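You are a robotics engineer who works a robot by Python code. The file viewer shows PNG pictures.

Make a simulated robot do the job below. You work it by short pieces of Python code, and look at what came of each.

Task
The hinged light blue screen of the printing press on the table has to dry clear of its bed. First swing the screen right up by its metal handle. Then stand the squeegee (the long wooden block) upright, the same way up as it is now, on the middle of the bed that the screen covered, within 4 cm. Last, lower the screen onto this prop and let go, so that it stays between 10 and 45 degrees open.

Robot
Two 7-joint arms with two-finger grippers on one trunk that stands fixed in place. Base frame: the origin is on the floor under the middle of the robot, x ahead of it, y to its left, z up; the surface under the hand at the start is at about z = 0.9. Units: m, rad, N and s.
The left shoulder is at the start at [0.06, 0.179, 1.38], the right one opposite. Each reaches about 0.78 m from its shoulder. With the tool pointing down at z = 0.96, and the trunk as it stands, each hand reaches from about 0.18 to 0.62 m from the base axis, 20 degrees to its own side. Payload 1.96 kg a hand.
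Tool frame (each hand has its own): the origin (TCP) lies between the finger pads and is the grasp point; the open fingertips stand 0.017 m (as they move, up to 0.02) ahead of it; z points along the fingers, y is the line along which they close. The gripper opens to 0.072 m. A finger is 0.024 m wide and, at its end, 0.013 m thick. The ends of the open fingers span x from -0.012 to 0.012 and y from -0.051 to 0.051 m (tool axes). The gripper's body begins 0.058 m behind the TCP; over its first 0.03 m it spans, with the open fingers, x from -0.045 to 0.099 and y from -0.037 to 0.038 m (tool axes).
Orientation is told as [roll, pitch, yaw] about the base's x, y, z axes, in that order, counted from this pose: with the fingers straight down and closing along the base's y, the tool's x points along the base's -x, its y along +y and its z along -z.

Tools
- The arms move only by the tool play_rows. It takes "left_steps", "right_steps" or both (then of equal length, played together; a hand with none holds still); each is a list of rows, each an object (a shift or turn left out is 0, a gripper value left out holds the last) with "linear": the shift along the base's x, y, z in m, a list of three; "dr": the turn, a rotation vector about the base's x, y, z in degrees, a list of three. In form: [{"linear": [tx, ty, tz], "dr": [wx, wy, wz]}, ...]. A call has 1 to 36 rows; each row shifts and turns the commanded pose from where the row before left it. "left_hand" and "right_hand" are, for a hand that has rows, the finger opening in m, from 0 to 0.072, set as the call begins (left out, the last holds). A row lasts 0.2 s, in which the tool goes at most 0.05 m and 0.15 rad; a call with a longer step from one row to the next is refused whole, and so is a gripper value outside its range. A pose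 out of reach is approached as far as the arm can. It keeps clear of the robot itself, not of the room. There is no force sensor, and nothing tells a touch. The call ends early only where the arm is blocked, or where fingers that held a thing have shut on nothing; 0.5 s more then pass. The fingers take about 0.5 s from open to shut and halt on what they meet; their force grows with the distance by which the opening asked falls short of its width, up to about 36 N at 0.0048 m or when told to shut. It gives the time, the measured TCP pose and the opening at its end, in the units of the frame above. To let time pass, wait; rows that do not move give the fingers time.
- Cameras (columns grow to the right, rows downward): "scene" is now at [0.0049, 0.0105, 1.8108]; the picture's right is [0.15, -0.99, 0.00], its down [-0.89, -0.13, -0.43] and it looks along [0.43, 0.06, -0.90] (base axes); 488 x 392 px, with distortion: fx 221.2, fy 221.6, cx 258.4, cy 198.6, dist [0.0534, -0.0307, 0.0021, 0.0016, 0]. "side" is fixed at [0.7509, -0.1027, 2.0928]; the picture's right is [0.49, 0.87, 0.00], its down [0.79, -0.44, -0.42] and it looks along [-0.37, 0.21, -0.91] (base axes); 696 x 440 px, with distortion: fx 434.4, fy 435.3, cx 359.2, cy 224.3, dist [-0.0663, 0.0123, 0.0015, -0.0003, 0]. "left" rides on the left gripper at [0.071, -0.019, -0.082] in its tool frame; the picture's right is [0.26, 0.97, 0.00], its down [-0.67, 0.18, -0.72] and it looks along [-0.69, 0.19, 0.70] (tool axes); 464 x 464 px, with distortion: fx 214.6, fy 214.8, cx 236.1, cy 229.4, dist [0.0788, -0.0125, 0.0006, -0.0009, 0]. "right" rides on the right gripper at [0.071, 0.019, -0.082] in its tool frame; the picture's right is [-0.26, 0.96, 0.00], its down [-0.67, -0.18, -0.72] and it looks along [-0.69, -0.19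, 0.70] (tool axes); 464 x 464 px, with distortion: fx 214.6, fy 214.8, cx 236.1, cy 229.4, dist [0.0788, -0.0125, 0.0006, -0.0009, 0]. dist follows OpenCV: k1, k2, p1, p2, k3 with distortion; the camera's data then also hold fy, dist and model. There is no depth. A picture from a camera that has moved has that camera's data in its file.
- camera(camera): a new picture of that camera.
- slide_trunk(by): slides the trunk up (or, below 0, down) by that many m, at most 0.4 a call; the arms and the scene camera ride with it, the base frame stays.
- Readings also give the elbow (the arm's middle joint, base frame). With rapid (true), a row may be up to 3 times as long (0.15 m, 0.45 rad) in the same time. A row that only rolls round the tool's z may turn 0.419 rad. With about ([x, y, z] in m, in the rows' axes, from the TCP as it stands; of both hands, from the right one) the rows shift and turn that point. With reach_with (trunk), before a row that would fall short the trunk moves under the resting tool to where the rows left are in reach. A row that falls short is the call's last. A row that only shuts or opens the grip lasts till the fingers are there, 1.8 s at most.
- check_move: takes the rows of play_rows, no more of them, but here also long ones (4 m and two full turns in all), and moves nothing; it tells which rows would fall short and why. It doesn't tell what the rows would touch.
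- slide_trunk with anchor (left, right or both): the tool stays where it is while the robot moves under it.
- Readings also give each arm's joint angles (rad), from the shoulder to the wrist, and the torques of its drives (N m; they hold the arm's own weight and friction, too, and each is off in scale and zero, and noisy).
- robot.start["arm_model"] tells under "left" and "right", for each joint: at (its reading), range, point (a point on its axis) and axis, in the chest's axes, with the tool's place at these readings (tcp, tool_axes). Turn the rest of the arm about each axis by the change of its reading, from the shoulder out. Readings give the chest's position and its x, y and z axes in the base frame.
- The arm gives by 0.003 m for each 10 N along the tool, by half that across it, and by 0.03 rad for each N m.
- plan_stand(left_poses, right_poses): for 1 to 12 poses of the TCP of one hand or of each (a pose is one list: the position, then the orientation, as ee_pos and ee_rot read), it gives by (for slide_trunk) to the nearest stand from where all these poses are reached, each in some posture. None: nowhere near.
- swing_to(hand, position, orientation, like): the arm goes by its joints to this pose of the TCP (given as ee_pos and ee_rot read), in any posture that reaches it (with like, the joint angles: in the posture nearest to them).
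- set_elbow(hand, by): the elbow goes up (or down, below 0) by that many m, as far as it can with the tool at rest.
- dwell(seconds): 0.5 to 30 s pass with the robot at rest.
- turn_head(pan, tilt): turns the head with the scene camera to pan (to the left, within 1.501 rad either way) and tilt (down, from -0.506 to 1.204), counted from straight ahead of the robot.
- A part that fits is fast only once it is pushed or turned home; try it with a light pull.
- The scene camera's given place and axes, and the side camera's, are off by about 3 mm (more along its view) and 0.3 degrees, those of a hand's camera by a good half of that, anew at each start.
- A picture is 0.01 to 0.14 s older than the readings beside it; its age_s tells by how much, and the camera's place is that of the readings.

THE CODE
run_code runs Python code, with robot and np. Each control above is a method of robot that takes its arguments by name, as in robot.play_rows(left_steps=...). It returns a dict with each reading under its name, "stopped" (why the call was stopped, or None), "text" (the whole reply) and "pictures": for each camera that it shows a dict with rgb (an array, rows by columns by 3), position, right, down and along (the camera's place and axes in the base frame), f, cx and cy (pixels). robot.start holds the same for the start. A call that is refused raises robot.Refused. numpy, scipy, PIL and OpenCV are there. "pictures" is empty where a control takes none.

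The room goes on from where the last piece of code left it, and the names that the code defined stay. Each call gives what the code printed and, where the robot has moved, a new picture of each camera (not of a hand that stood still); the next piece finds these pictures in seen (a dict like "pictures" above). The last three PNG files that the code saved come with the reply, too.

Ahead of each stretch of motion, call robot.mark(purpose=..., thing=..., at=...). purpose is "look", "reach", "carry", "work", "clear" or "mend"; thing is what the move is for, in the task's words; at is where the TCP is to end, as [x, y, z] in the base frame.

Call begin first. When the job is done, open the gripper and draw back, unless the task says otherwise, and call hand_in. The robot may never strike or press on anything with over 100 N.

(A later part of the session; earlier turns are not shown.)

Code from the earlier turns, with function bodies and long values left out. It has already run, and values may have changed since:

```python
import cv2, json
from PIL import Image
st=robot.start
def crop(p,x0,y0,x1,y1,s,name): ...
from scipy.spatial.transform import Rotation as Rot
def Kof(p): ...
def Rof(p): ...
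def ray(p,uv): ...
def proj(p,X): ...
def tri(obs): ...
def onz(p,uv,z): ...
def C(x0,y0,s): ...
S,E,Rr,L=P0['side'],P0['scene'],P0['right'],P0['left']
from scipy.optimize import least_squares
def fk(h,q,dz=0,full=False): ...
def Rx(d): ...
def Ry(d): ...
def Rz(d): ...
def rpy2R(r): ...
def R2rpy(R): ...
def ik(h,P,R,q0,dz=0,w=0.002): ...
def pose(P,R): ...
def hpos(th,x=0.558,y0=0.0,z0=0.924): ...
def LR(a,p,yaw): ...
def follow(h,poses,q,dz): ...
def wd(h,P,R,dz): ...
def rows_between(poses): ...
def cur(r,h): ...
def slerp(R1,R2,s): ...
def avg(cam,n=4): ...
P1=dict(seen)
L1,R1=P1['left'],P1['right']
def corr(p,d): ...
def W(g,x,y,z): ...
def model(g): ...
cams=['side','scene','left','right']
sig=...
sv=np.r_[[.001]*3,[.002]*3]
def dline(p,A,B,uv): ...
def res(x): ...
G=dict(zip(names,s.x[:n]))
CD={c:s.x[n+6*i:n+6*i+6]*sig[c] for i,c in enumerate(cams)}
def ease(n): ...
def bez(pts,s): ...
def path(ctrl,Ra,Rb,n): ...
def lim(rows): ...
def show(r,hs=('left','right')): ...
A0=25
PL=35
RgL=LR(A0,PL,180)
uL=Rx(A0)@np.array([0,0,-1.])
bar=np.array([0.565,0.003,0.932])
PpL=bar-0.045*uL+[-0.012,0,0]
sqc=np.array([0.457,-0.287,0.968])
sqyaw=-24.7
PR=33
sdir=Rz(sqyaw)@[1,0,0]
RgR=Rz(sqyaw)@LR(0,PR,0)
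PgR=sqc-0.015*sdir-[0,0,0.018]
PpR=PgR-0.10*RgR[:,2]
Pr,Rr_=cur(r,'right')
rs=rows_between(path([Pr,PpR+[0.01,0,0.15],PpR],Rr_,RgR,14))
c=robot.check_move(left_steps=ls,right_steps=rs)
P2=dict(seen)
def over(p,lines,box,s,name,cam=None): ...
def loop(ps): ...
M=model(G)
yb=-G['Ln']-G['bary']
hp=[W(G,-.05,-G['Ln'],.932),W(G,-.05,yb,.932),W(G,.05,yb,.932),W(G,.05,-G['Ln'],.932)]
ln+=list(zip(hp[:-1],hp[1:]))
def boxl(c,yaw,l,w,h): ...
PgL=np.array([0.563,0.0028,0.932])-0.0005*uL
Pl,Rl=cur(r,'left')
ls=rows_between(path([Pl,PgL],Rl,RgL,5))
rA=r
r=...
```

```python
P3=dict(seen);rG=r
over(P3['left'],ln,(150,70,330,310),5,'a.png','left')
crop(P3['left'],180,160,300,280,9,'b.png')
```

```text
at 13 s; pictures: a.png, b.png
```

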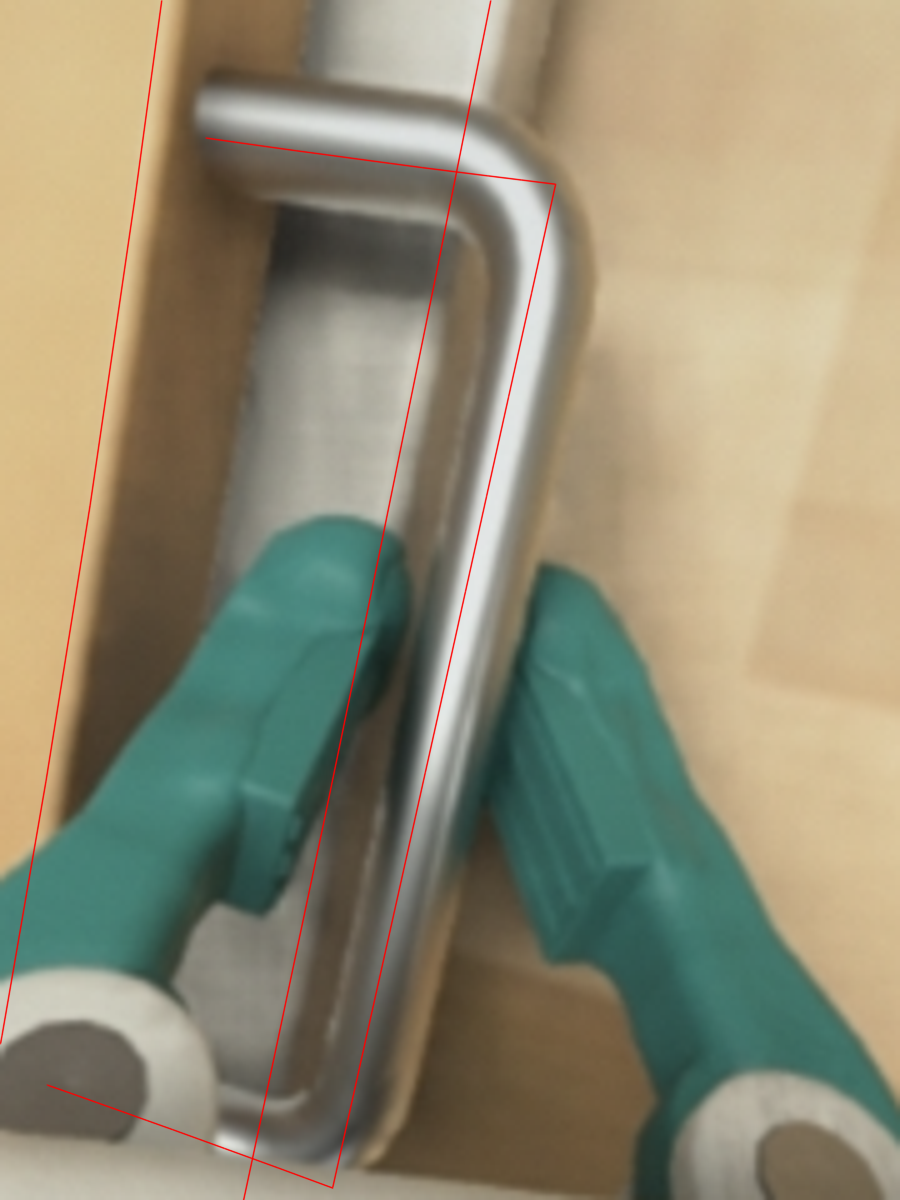

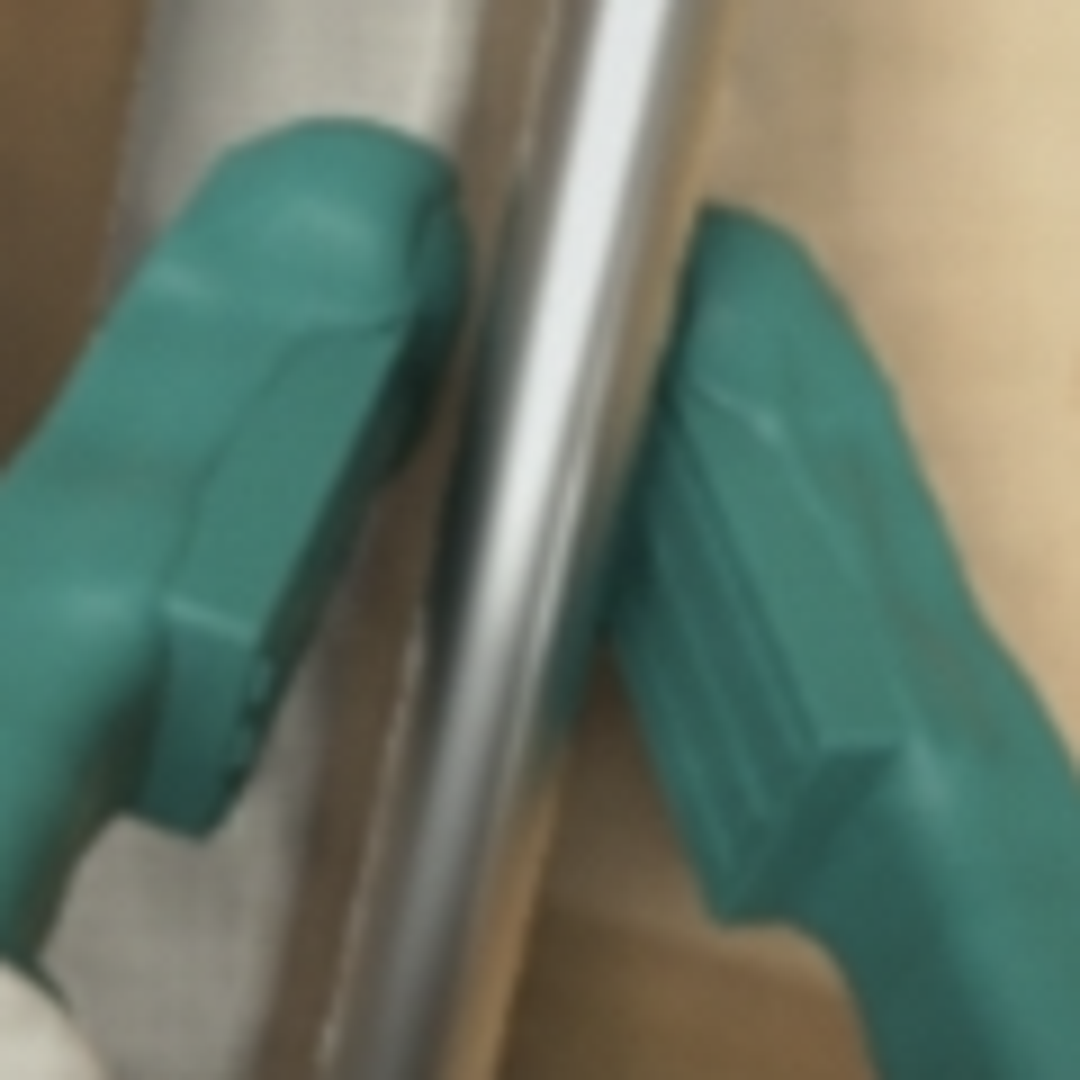

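```python
H=np.array([0.408,0.93]);B0=np.array([0.5637,0.003,0.9335])
def arcP(th,H=None,B=None):
    H=globals()['H'] if H is None else H;B=B0 if B is None else B
    o=np.array([B[0],H[0],H[1]]);return o+Rx(-th)@(B-o)
def aof(th): return A0-15*(th/105)**2
def arcpose(th): return arcP(th),LR(aof(th),PL,180)
ps=[arcpose(t) for t in 25*ease(10)]
ls=[{}]+rows_between(ps);print(lim(ls[1:]))
c=robot.check_move(left_steps=rows_between([arcpose(t) for t in range(0,121,5)]));print(c['text'])
robot.mark(purpose='work',thing='screen, swung up by its metal handle',at=[float(x) for x in arcP(105)])
r=robot.play_rows(left_steps=ls,left_hand=0.003);show(r,['left']);cmdL=ps[-1];print(cmdL[0],R2rpy(cmdL[1]))
```

```text
(np.float64(0.023929960494191826), np.float64(0.002603078825230341))
left hand would fall short: row 24 (row 24: the arm is stretched; short by 0.019 m and 0.017 rad; the last pose is in reach with the trunk moved by 0.05 m; with reach_with the robot looks for a place from which the rows are in reach)
t 15.7 stopped stopped in row 11 (left hand): the held thing left the tool; the commanded pose is now the measured one chest [0.0012, -0.0016, 1.2796]
left [0.5619, 0.0425, 1.1031] [-0.499, 0.548, 2.859] 0.0003 q [0.215, 0.993, 0.908, 1.688, 1.382, -1.136, 1.356] tau [-0.58, -13.94, 4.66, -4.1, -0.95, -0.43, -0.02]
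[0.5637 0.0424 1.1043] [-0.5008  0.5508  2.8626]
at 16 s; pictures: scene, left, side
```

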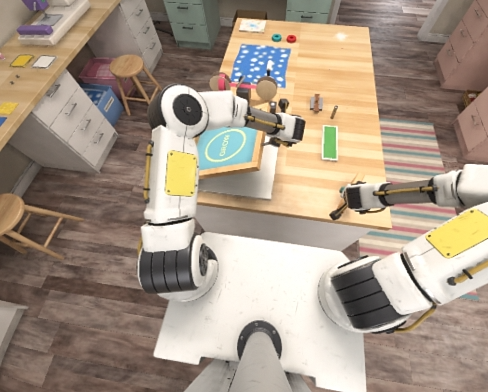

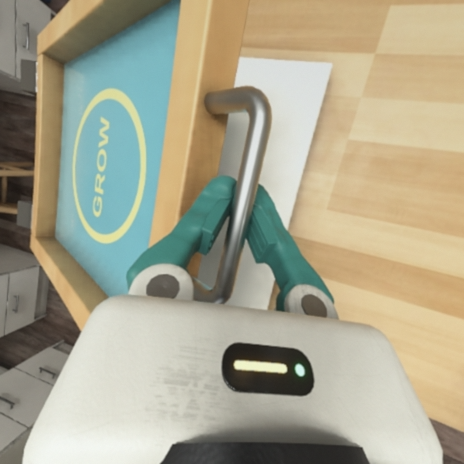

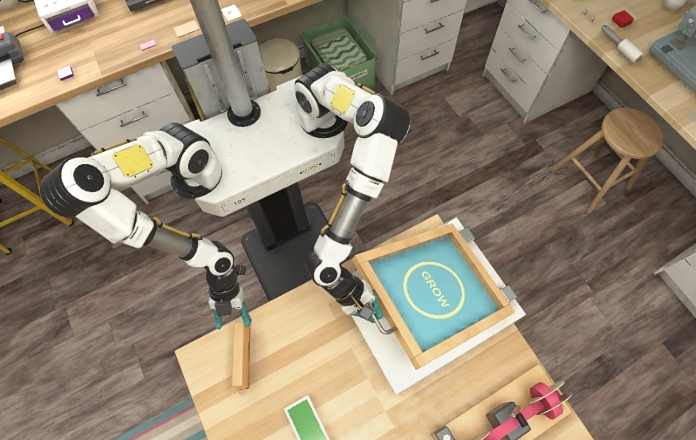

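```python
P4=dict(seen);r4=r
def rotS(X,th,H):
    o=np.array([0,H[0],H[1]]);return o+Rx(-th)@(np.array(X)-o)
def scr_lines(th,H):
    fr=[M['frame '+k] for k in('near-right','far-right','far-left','near-left')];inn=[M['in '+k] for k in('near-right','far-right','far-left','near-left')]
    l=loop(fr)+loop(inn)+list(zip(hp[:-1],hp[1:]))
    return [(rotS(a,th,H),rotS(b,th,H)) for a,b in l]+loop([M['bed '+k] for k in('near-right','far-right','far-left','near-left')])
over(P4['left'],scr_lines(25,H),(0,0,340,320),4,'a.png','left')
over(P4['side'],scr_lines(25,H),(320,200,540,410),5,'b.png','side')
over(P4['scene'],scr_lines(25,H),(180,95,310,215),8,'c.png','scene')
```

```text
at 16 s; pictures: a.png, b.png, c.png
```

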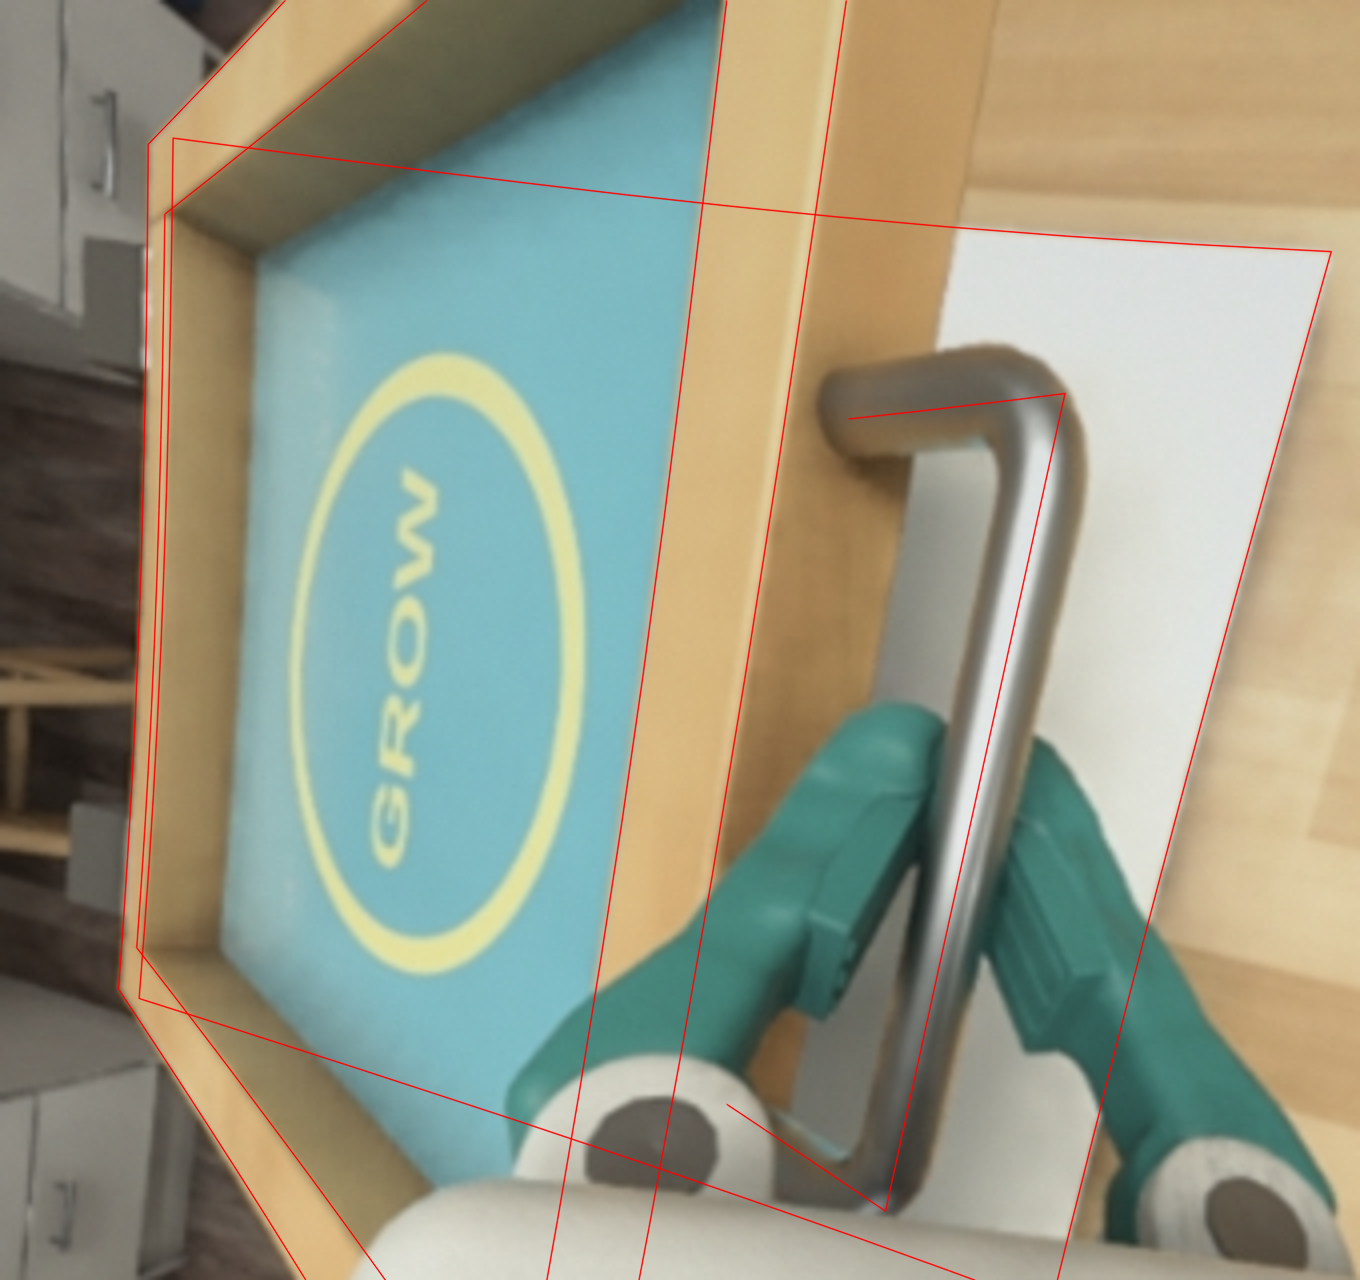

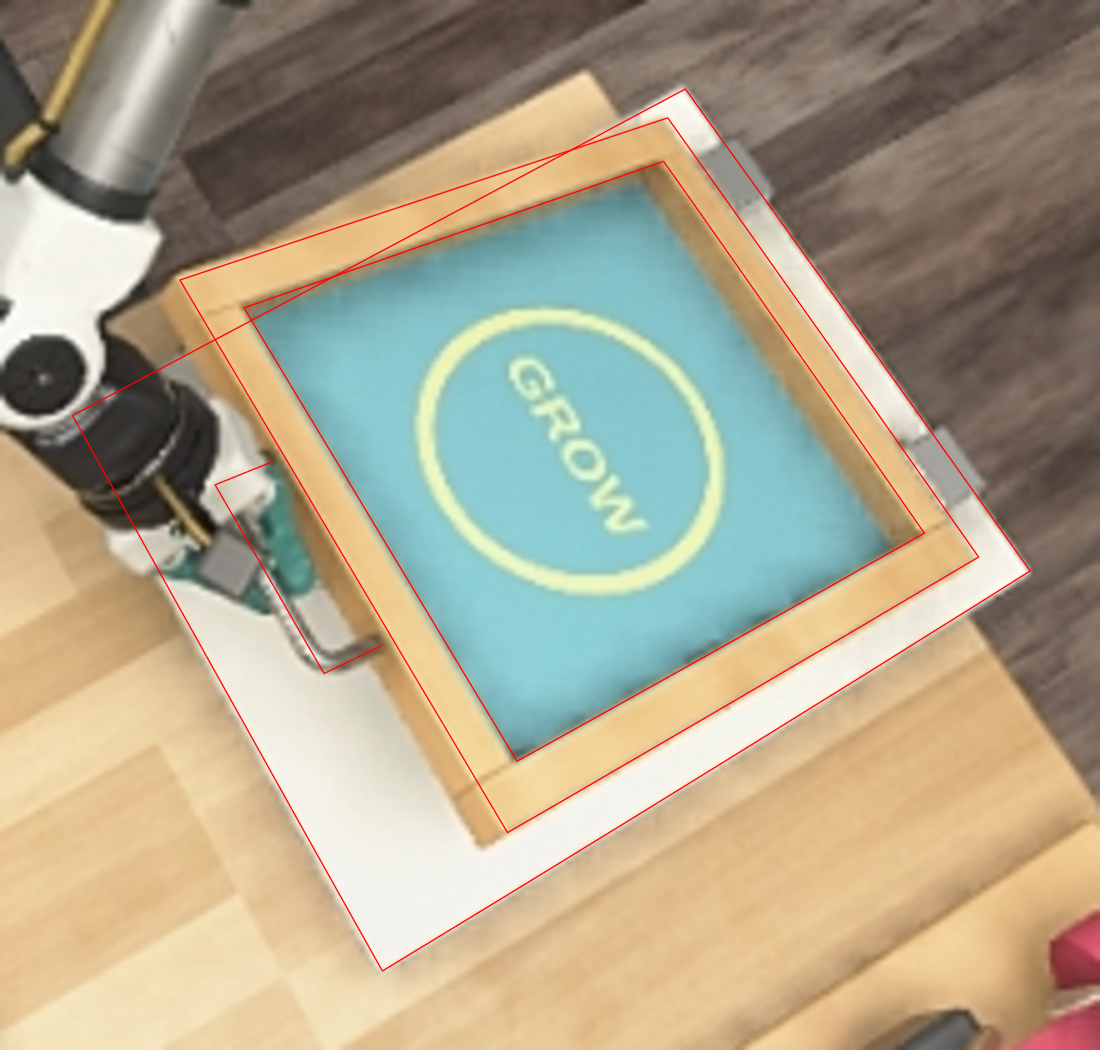

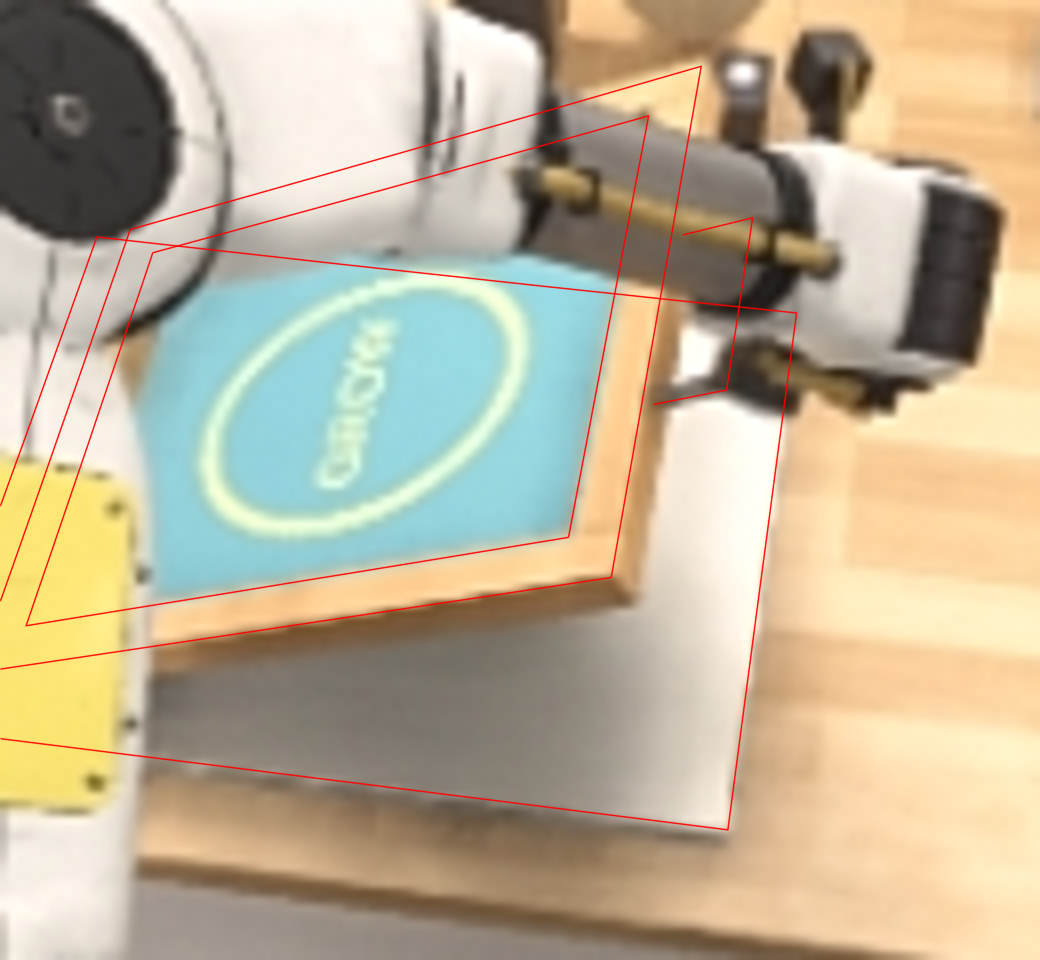

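```python
from scipy.ndimage import map_coordinates
ring=np.array([0.5648,0.2176,0.918,0.085])
def ringpts(p,th,H,ring,half=0.014):
    im=p['rgb'].astype(float);f=im[...,0]-im[...,2];out=[]
    for ph in np.linspace(0,2*np.pi,72,endpoint=False):
        d=np.array([np.cos(ph),np.sin(ph),0]);rr=ring[3]+np.linspace(-half,half,41)
        X=np.array([rotS(ring[:3]+d*x,th,H) for x in rr]);a=proj(p,X)
        if a.min()<1 or a[:,0].max()>f.shape[1]-2 or a[:,1].max()>f.shape[0]-2: continue
        v=map_coordinates(f,[a[:,1],a[:,0]],order=1)
        if v[0]>-35 or v[-1]>-35 or v.max()<5: continue
        w=np.clip(v-np.linspace(v[0],v[-1],41),0,None);w=np.clip(w-0.25*w.max(),0,None)
        out.append(proj(p,(w@X)/w.sum())[0])
    return np.array(out)
def ringres(p,uv,th,H,ring):
    c=rotS(ring[:3],th,H);nrm=Rx(-th)@[0,0,1.]
    n_=cv2.undistortPointsIter(uv[:,None,:],Kof(p),np.array(p['dist'],float),None,None,(3,30,1e-9))[:,0]
    d=np.c_[n_,np.ones(len(n_))]@Rof(p);o=p['position'];t=((c-o)@nrm)/(d@nrm);X=o+d*t[:,None]
    rr=np.linalg.norm(X-c,axis=1);Y=c+(X-c)*(ring[3]/rr)[:,None]
    return np.sign(rr-ring[3])*np.linalg.norm(proj(p,Y)-uv,axis=1)
sets=[(S,'side',0),(E,'scene',0),(P1['scene'],'scene',0),(L1,'left',0),(L,'left',0),(P2['left'],'left',0),(P4['side'],'side',1),(P4['scene'],'scene',1),(P4['left'],'left',1)]
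def fit_hinge(sets,ths,H,ring):
    for it in range(2):
        D=[ringpts(corr(p,CD[c]),ths[k],H,ring) for p,c,k in sets]
        nt=len(ths)-1
        def f(x):
            rg=x[:4];h=x[4:6];t=np.r_[0,x[6:6+nt]];y=x[6+nt:];out=[y,[(rg[2]-0.918)/0.002,(rg[1]-0.2176)/0.001,(rg[0]-0.5648)/0.001]]
            for j,((p,c,k),uv) in enumerate(zip(sets,D)):
                if len(uv)<5: continue
                i=cams.index(c);d=CD[c]+0.5*sig[c]*y[6*i:6*i+6]+(0 if c=='side' else 0.7*sv*y[24+6*j:30+6*j])
                out.append(ringres(corr(p,d),uv,t[k],h,rg)/0.25)
            return np.concatenate(out)
        s=least_squares(f,np.r_[ring,H,ths[1:],np.zeros(24+6*len(sets))],x_scale=np.r_[[.002]*6,np.ones(nt+24+6*len(sets))],loss='soft_l1',max_nfev=20)
        ring=s.x[:4];H=s.x[4:6];ths=np.r_[0,s.x[6:6+nt]]
    sd_=np.sqrt(np.diag(np.linalg.pinv(s.jac.T@s.jac)))
    print([len(d) for d in D],'ring',ring,'H',H,sd_[4:6],'th',ths,'rms',np.sqrt(np.mean(s.fun**2)))
    return ring,H,ths
ring,Hf,ths=fit_hinge(sets,np.array([0,25.]),H,ring)
```

```text
[42, 10, 19, 39, 30, 27, 50, 5, 20] ring [0.5643 0.2259 0.9175 0.0854] H [0.3935 0.8939] [0.0069 0.003 ] th [ 0.     20.5338] rms 5.812942498982264
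at 16 s; pictures: none, as the robot has not moved
```

```python
q=corr(L1,CD['left']);print([onz(q,np.array(u,float),0.918) for u in[(186,190),(296,193),(238,143),(240,240)]])
def ringpts(p,th,H,ring,half=0.015):
    im=p['rgb'].astype(float);f=im[...,0]-im[...,2];out=[];Rm=Rx(-th);o=np.array([0,H[0],H[1]])
    for ph in np.linspace(0,2*np.pi,72,endpoint=False):
        d=np.array([np.cos(ph),np.sin(ph),0]);e=d*[ring[3],ring[4],0]
        X=(ring[:3]+e+np.linspace(-half,half,41)[:,None]*d-o)@Rm.T+o;a=proj(p,X)
        if a.min()<1 or a[:,0].max()>f.shape[1]-2 or a[:,1].max()>f.shape[0]-2: continue
        v=map_coordinates(f,[a[:,1],a[:,0]],order=1)
        if v[0]>-35 or v[-1]>-35 or v.max()<5: continue
        w=np.clip(v-np.linspace(v[0],v[-1],41),0,None);w=np.clip(w-0.25*w.max(),0,None)
        out.append(proj(p,(w@X)/w.sum())[0])
    return np.array(out)
def ringres(p,uv,th,H,ring):
    Rm=Rx(-th);c=rotS(ring[:3],th,H);nrm=Rm[:,2]
    n_=cv2.undistortPointsIter(uv[:,None,:],Kof(p),np.array(p['dist'],float),None,None,(3,30,1e-9))[:,0]
    d=np.c_[n_,np.ones(len(n_))]@Rof(p);o=p['position'];t=((c-o)@nrm)/(d@nrm);X=o+d*t[:,None]
    l=(X-c)@Rm;rr=np.hypot(l[:,0]/ring[3],l[:,1]/ring[4]);Y=c+(X-c)/rr[:,None]
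    return np.sign(rr-1)*np.linalg.norm(proj(p,Y)-uv,axis=1)
ring=np.array([0.5648,0.2176,0.918,0.077,0.094])
ring,Hf,ths=fit_hinge(sets,np.array([0,25.]),H,ring) if False else (ring,H,None)
def fit_hinge(sets,ths,H,ring):
    for it in range(2):
        D=[ringpts(corr(p,CD[c]),ths[k],H,ring) for p,c,k in sets]
        nt=len(ths)-1
        def f(x):
            rg=x[:5];h=x[5:7];t=np.r_[0,x[7:7+nt]];y=x[7+nt:];out=[y,[(rg[2]-0.918)/0.002,(rg[1]-0.2176)/0.001,(rg[0]-0.5648)/0.001]]
            for j,((p,c,k),uv) in enumerate(zip(sets,D)):
                if len(uv)<5: continue
                i=cams.index(c);d=CD[c]+0.5*sig[c]*y[6*i:6*i+6]+(0 if c=='side' else 0.7*sv*y[24+6*j:30+6*j])
                out.append(ringres(corr(p,d),uv,t[k],h,rg)/0.25)
            return np.concatenate(out)
        s=least_squares(f,np.r_[ring,H,ths[1:],np.zeros(24+6*len(sets))],x_scale=np.r_[[.002]*7,np.ones(nt+24+6*len(sets))],loss='soft_l1',max_nfev=20)
        ring=s.x[:5];H=s.x[5:7];ths=np.r_[0,s.x[7:7+nt]]
    sd_=np.sqrt(np.diag(np.linalg.pinv(s.jac.T@s.jac)))
    print([len(d) for d in D],'ring',ring,'H',H,sd_[5:7],'th',ths,'rms',np.sqrt(np.mean(s.fun**2)))
    return ring,H,ths
ring,Hf,ths=fit_hinge(sets,np.array([0,25.]),H,ring)
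```

```text
[array([0.5511, 0.3083, 0.918 ]), array([0.583 , 0.1272, 0.918 ]), array([0.6398, 0.2319, 0.918 ]), array([0.4917, 0.1949, 0.918 ])]
[72, 20, 47, 56, 52, 39, 72, 39, 63] ring [0.5652 0.217  0.9203 0.0755 0.0916] H [0.4077 0.9341] [0.0019 0.0018] th [ 0.     25.3271] rms 0.22004092243489354
at 16 s; pictures: none, as the robot has not moved
```

```python
H=np.array([0.4078,0.933])
def polar(P): return np.degrees(np.arctan2(P[2]-H[1],H[0]-P[1])),np.hypot(P[2]-H[1],H[0]-P[1])
def pol(th,rad,x=0.5625): return np.array([x,H[0]-rad*np.cos(np.radians(th)),H[1]+rad*np.sin(np.radians(th))])
def arc_to(P,R,th1,rad1,ss,x1=0.5625):
    t0,r0=polar(P);ps=[(P,R)]
    for s in ss[1:]:
        t=t0+(th1-t0)*s;ps.append((pol(t,r0+(rad1-r0)*s,P[0]+(x1-P[0])*s),LR(aof(t),PL,180)))
    return ps
Pl,Rl=cur(r,'left');print(polar(Pl))
v=np.array([1.5,3,4,4.5,4.5,4.5,4.5,4.2,4,3.5,3,3,2.5,2.5,2,2,1.2]);ss=np.r_[0,np.cumsum(v)/v.sum()]
ps=arc_to(Pl,Rl,80,0.4025,ss);ls=rows_between(ps);print(lim(ls))
r=robot.play_rows(left_steps=ls);show(r,['left']);cmdL=ps[-1];print(cmdL[0],R2rpy(cmdL[1]))
```

```text
(np.float64(24.968790529179767), np.float64(0.40296166070731837))
(np.float64(0.03200015120900222), np.float64(0.011155242706268494))
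t 19.5 stopped None chest [0.0019, -0.0007, 1.2805]
left [0.5637, 0.34, 1.3301] [-0.347, 0.584, 2.948] 0.0003 q [1.299, 0.691, 1.447, 1.611, 2.007, -0.927, 0.286] tau [0.07, -10.14, 5.22, -6.14, -0.68, 0.63, -0.06]
[0.5625 0.3379 1.3294] [-0.3427  0.583   2.9476]
at 20 s; pictures: scene, left, side
```

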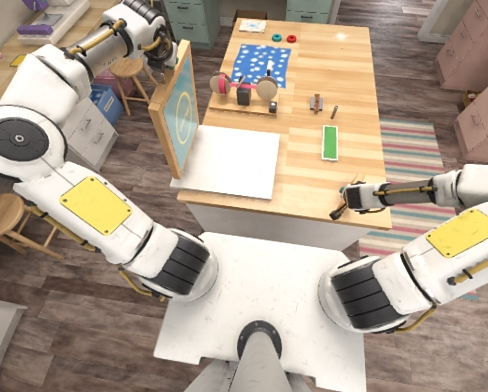

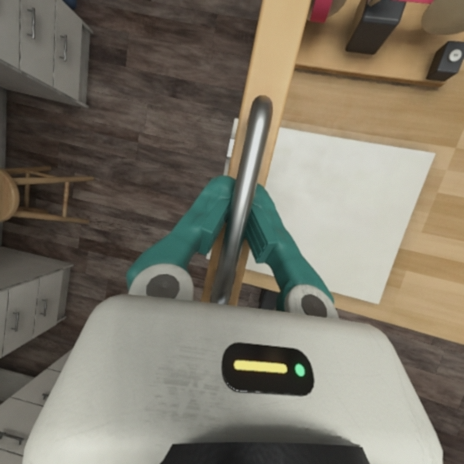

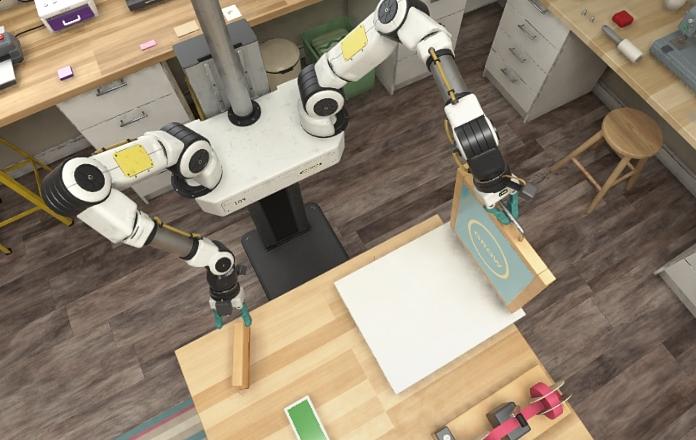

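```python
P5=dict(seen);r5=r
def jac(h,q):
    P,R,pp=fk(h,q,-0.1,True);ax=[]
    for i in range(7):
        q2=np.array(q,float);q2[i]+=1e-4;ax.append(cv2.Rodrigues(fk(h,q2,-0.1)[1]@R.T)[0][:,0]/1e-4)
    return P,R,pp,np.array(ax)
def greg(h,q):
    P,R,pp,ax=jac(h,q);g=np.array([0,0,9.81]);A=np.zeros((7,4))
    for j,(X,n) in enumerate([(pp[3],3),(pp[5],5),(P-0.1*R[:,2],7),(pp[4],4)]):
        for i in range(n):A[i,j]=ax[i]@np.cross(X-pp[i],g)
    return A
free=[(st['left_joint angles'],st['left_joint torques']),([0.138,0.698,-1.318,1.225,-2.464,-1.679,1.845],[-0.72,-10.44,-4.81,-3.85,-0.02,0.07,-0.04]),([0.511,0.784,0.969,1.888,1.415,-1.03,1.237],[0.07,-11.85,3.86,-3.27,-0.62,-0.4,-0.04]),([-0.075,1.358,0.747,1.401,1.218,-1.147,1.534],[0.04,-15.84,3.93,-1.98,-0.65,-0.52,-0.03]),(rA['left_joint angles'],rA['left_joint torques'])]
A=np.vstack([greg('left',q) for q,t in free]);b=np.concatenate([t for q,t in free]);mass=np.linalg.lstsq(A,b,rcond=None)[0];print(mass,np.std(A@mass-b))
def force(r,h):
    q=r[h+'_joint angles'];P,R,pp,ax=jac(h,q);J=np.cross(ax,P-pp);d=np.array(r[h+'_joint torques'])-greg(h,q)@mass
    w=1/np.array([.6,.8,.4,.4,.15,.15,.1]);return np.round(np.linalg.lstsq(J*w[:,None],d*w,rcond=None)[0],1)
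print('force by the hand',[force(x,'left') for x in(rA,rG,r4,r5)])
over(P5['left'],scr_lines(80.3,H),(130,0,440,320),4,'a.png','left')
over(P5['side'],scr_lines(80.3,H),(320,140,580,410),4,'b.png','side')
```

```text
[ 6.486   1.3536  1.8708 -4.5788] 0.24451803773273317
force by the hand [array([ 0.6,  0. , -0.8]), array([-0.3, -1.4, -4.1]), array([ 1.2, -0.4,  0.8]), array([-1.6,  0.7,  2.9])]
at 20 s; pictures: a.png, b.png
```

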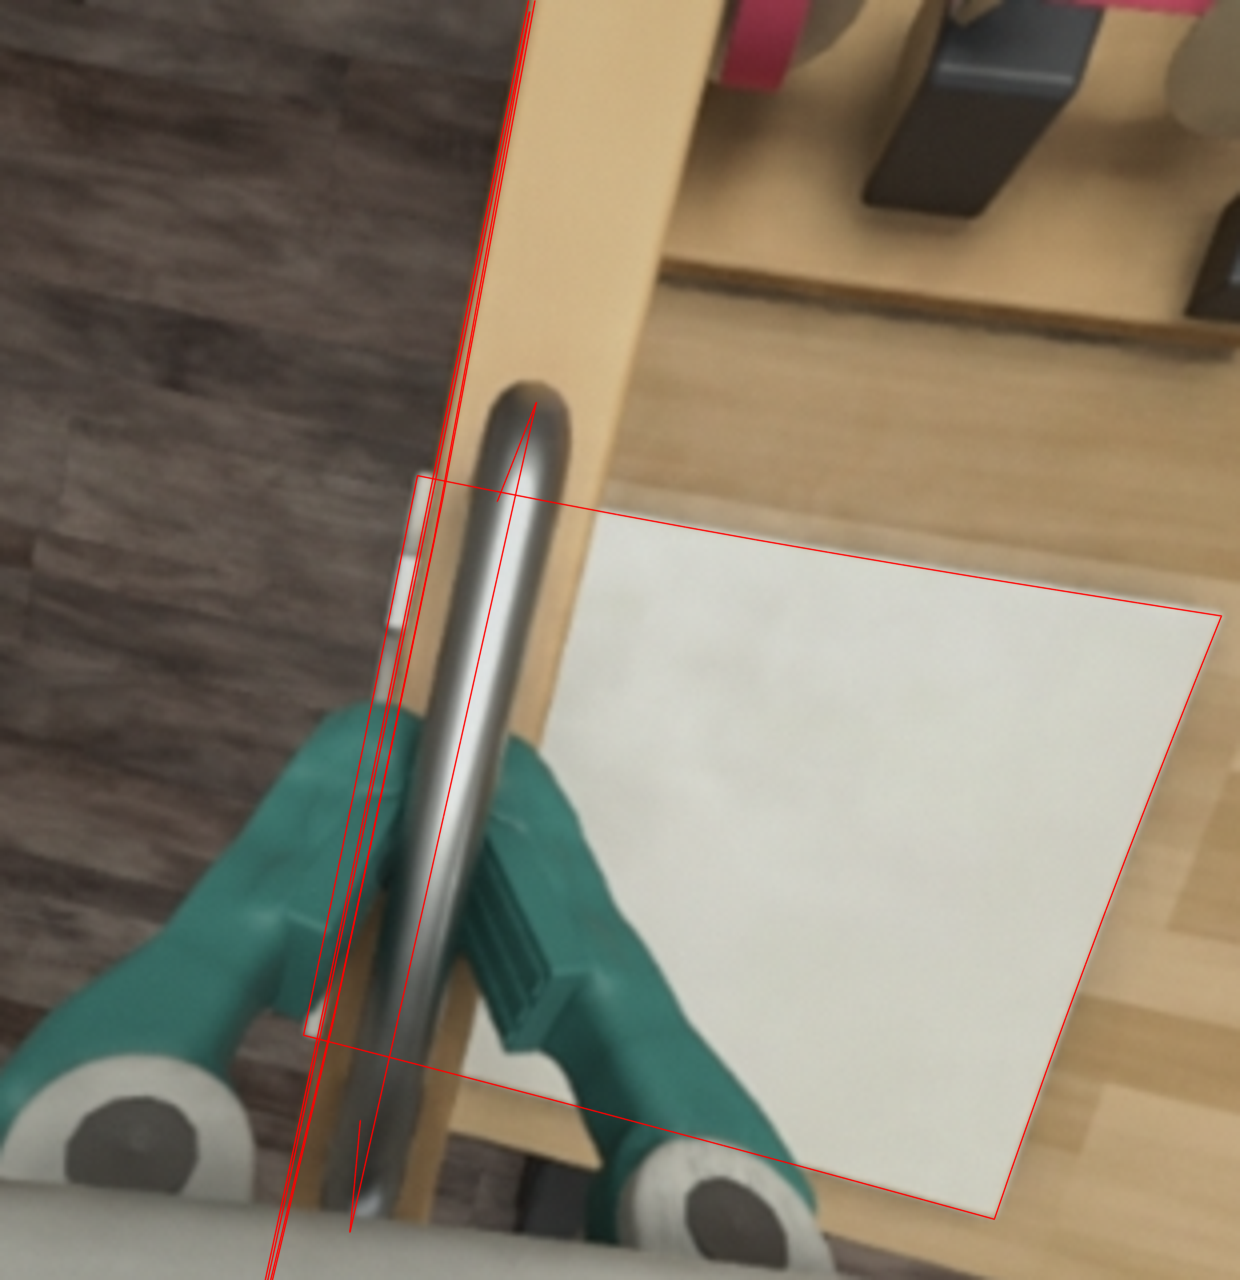

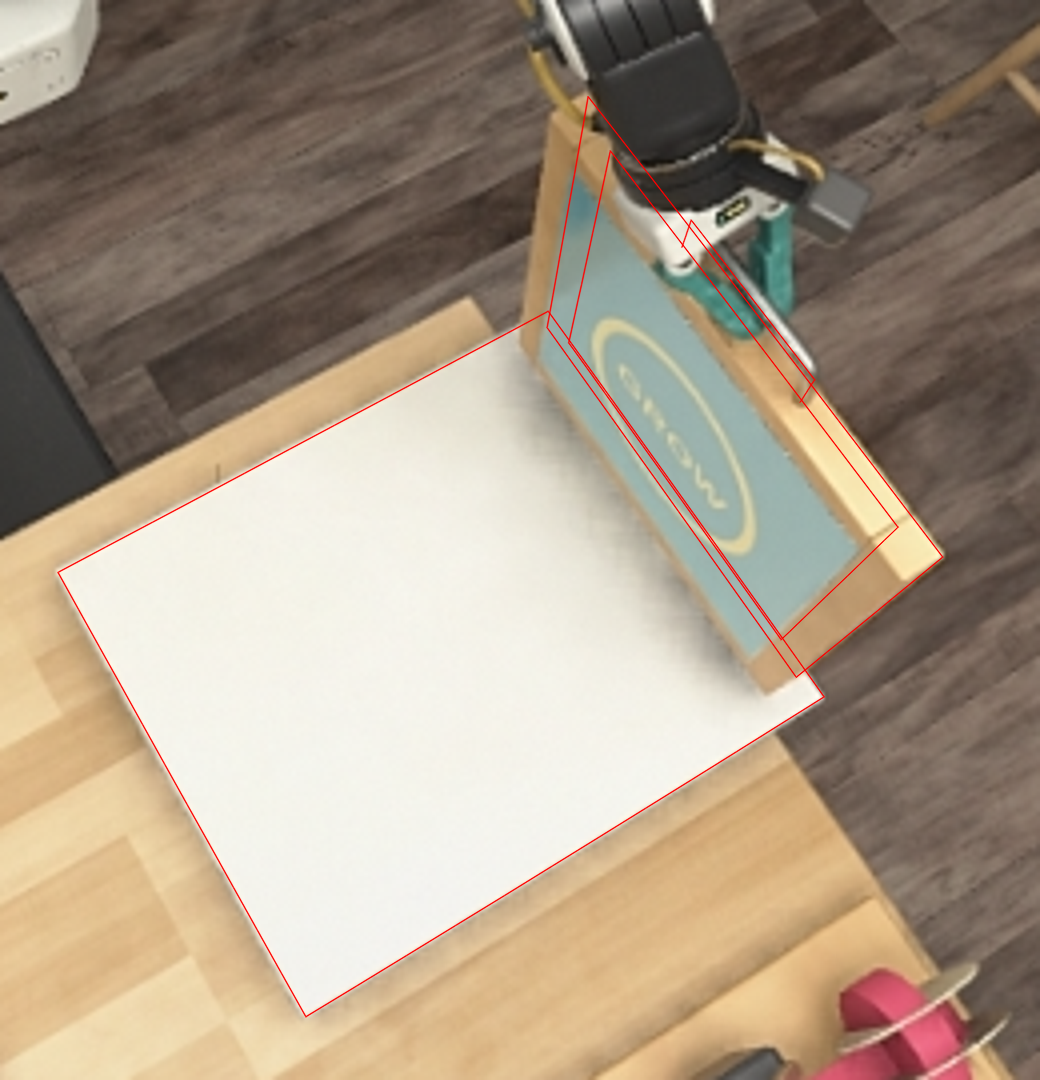

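```python
for th1,nn in((90,5),(95.5,4)):
    ps=arc_to(*cmdL,th1,0.4022,ease(nn));r=robot.play_rows(left_steps=rows_between(ps));cmdL=ps[-1]
    show(r,['left']);F=force(r,'left');err=np.array(r['left_ee_pos'])-cmdL[0];print(th1,F,err)
    if r['stopped'] or np.linalg.norm(F)>9 or np.linalg.norm(err)>0.005: break
```

```text
t 21.7 stopped None chest [0.0027, 0.0022, 1.2802]
left [0.5636, 0.4095, 1.3348] [-0.29, 0.585, 2.977] 0.0003 q [1.344, 0.81, 1.454, 1.452, 2.056, -0.974, 0.073] tau [-0.46, -14.09, 8.43, -6.18, -0.57, 1.35, -0.03]
90 [-2.3 -1.3  8.1] [ 0.0011  0.0017 -0.0004]
t 23.0 stopped None chest [0.003, 0.0019, 1.2802]
left [0.563, 0.4478, 1.3333] [-0.267, 0.588, 2.988] 0.0003 q [1.342, 0.887, 1.445, 1.337, 2.072, -1.009, -0.052] tau [0.69, -16.48, 8.44, -6.8, -0.8, 1.85, 0.04]
95.5 [-0.2  1.5  9.1] [ 0.0005  0.0015 -0.    ]
at 23 s; pictures: scene, left, side
```

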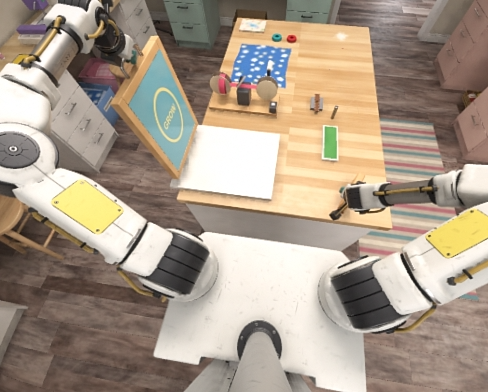

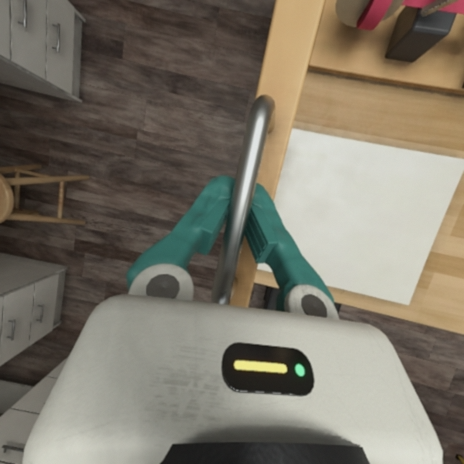

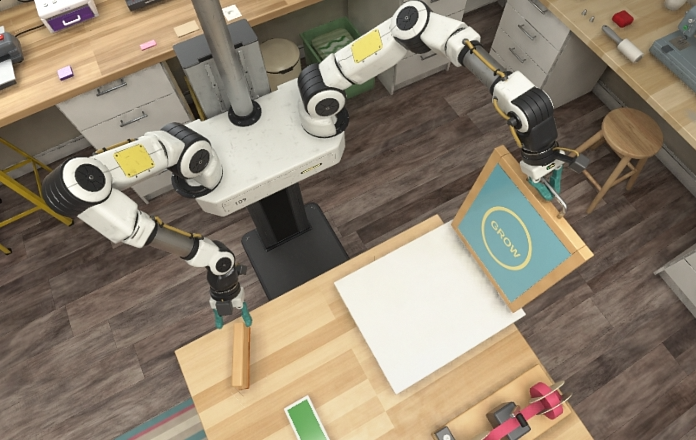

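```python
def aOf(R): 
    y=R[:,1]*np.sign(R[1,1]);return np.degrees(np.arctan2(y[2],y[1]))
def arc2(P,R,th1,rad1,a1,ss):
    t0,r0=polar(P);a0=aOf(R)
    return [(P,R)]+[(pol(t0+(th1-t0)*s,r0+(rad1-r0)*min(1,3*s)),LR(a0+(a1-a0)*s,PL,180)) for s in ss[1:]]
def scr_angle(p,cam,lo,hi):
    q=corr(p,CD[cam]);im=q['rgb'].astype(float);f=im[...,0]-im[...,2];ph=np.linspace(0,2*np.pi,90,endpoint=False);best=[]
    o=np.array([0,H[0],H[1]])
    for th in np.arange(lo,hi,0.1):
        v=[]
        for k in(-0.012,0,0.012):
            X=np.c_[ring[0]+(ring[3]+k)*np.cos(ph),ring[1]+(ring[4]+k)*np.sin(ph),np.full(90,0.9185)]
            a=proj(q,(X-o)@Rx(-th).T+o);v.append(map_coordinates(f,[a[:,1],a[:,0]],order=1))
        best.append((np.mean(v[1]-np.maximum(v[0],v[2])),th))
    return np.round(max(best)[::-1],1)
print(scr_angle(seen['side'],'side',85,120),scr_angle(seen['scene'],'scene',85,120))
ps=arc2(*cmdL,99.3,0.398,2,ease(5));r=robot.play_rows(left_steps=rows_between(ps),left_hand=0.058);cmdL=ps[-1]
show(r,['left']);print(force(r,'left'),np.array(r['left_ee_pos'])-cmdL[0])
for c in('side','scene'): print(scr_angle(robot.camera(camera=c)['pictures'][c],c,85,125))
```

```text
[95.5 88.4] [95.8 58.5]
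t 24.5 stopped None chest [0.0013, 0.0006, 1.28]
left [0.5613, 0.4717, 1.3294] [-0.04, 0.61, 3.118] 0.058 q [1.309, 1.014, 1.477, 1.15, 2.18, -1.107, -0.168] tau [-1.19, -12.2, 4.85, -2.31, -0.09, 0.61, -0.1]
[ 2.   0.2 -5.2] [-0.0012 -0.0004  0.0036]
[96.3 91.1]
[96.7 59.8]
at 25 s; pictures: scene, left, side
```

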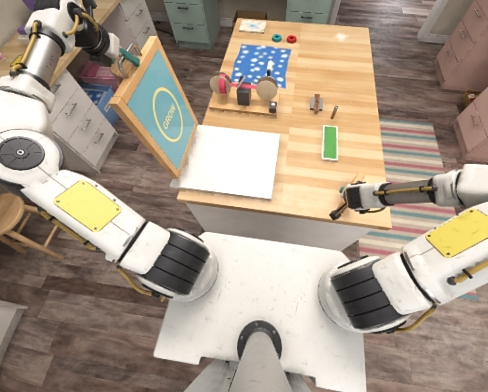

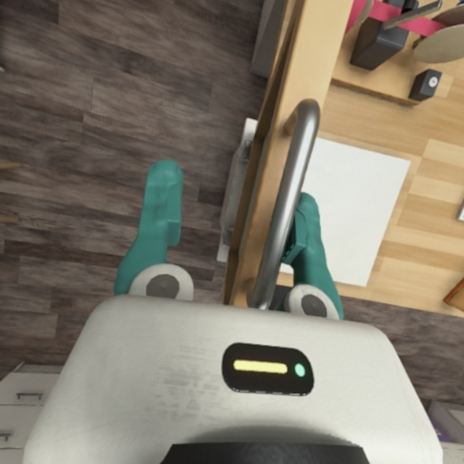

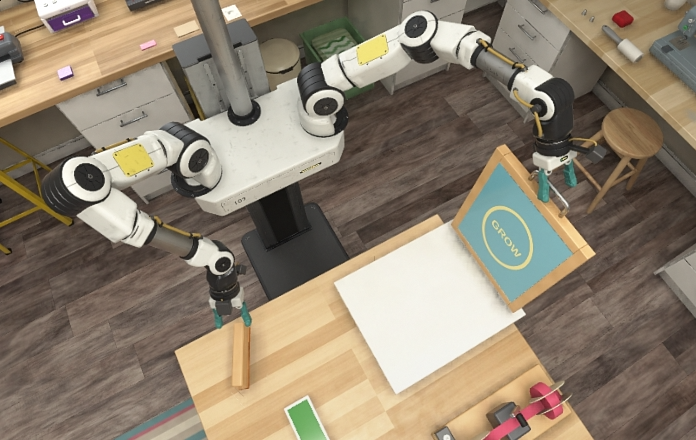

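```python
print(scr_angle(seen['side'],'side',90,110))
pa=seen['left']
r=robot.dwell(seconds=0.5);print(force(r,'left'),r['left_ee_pos'])
print(scr_angle(robot.camera(camera='side')['pictures']['side'],'side',90,110))
pb=robot.camera(camera='left')['pictures']['left']
over(pa,scr_lines(96.3,H),(110,60,380,320),4,'a.png','left')
over(pb,scr_lines(96.3,H),(110,60,380,320),4,'b.png','left')
```

```text
[96.3 91. ]
[ 0.7 -0.8 -4.2] [0.5616, 0.4719, 1.3292]
[96.3 91. ]
at 25 s; pictures: scene, side, a.png, b.png
```

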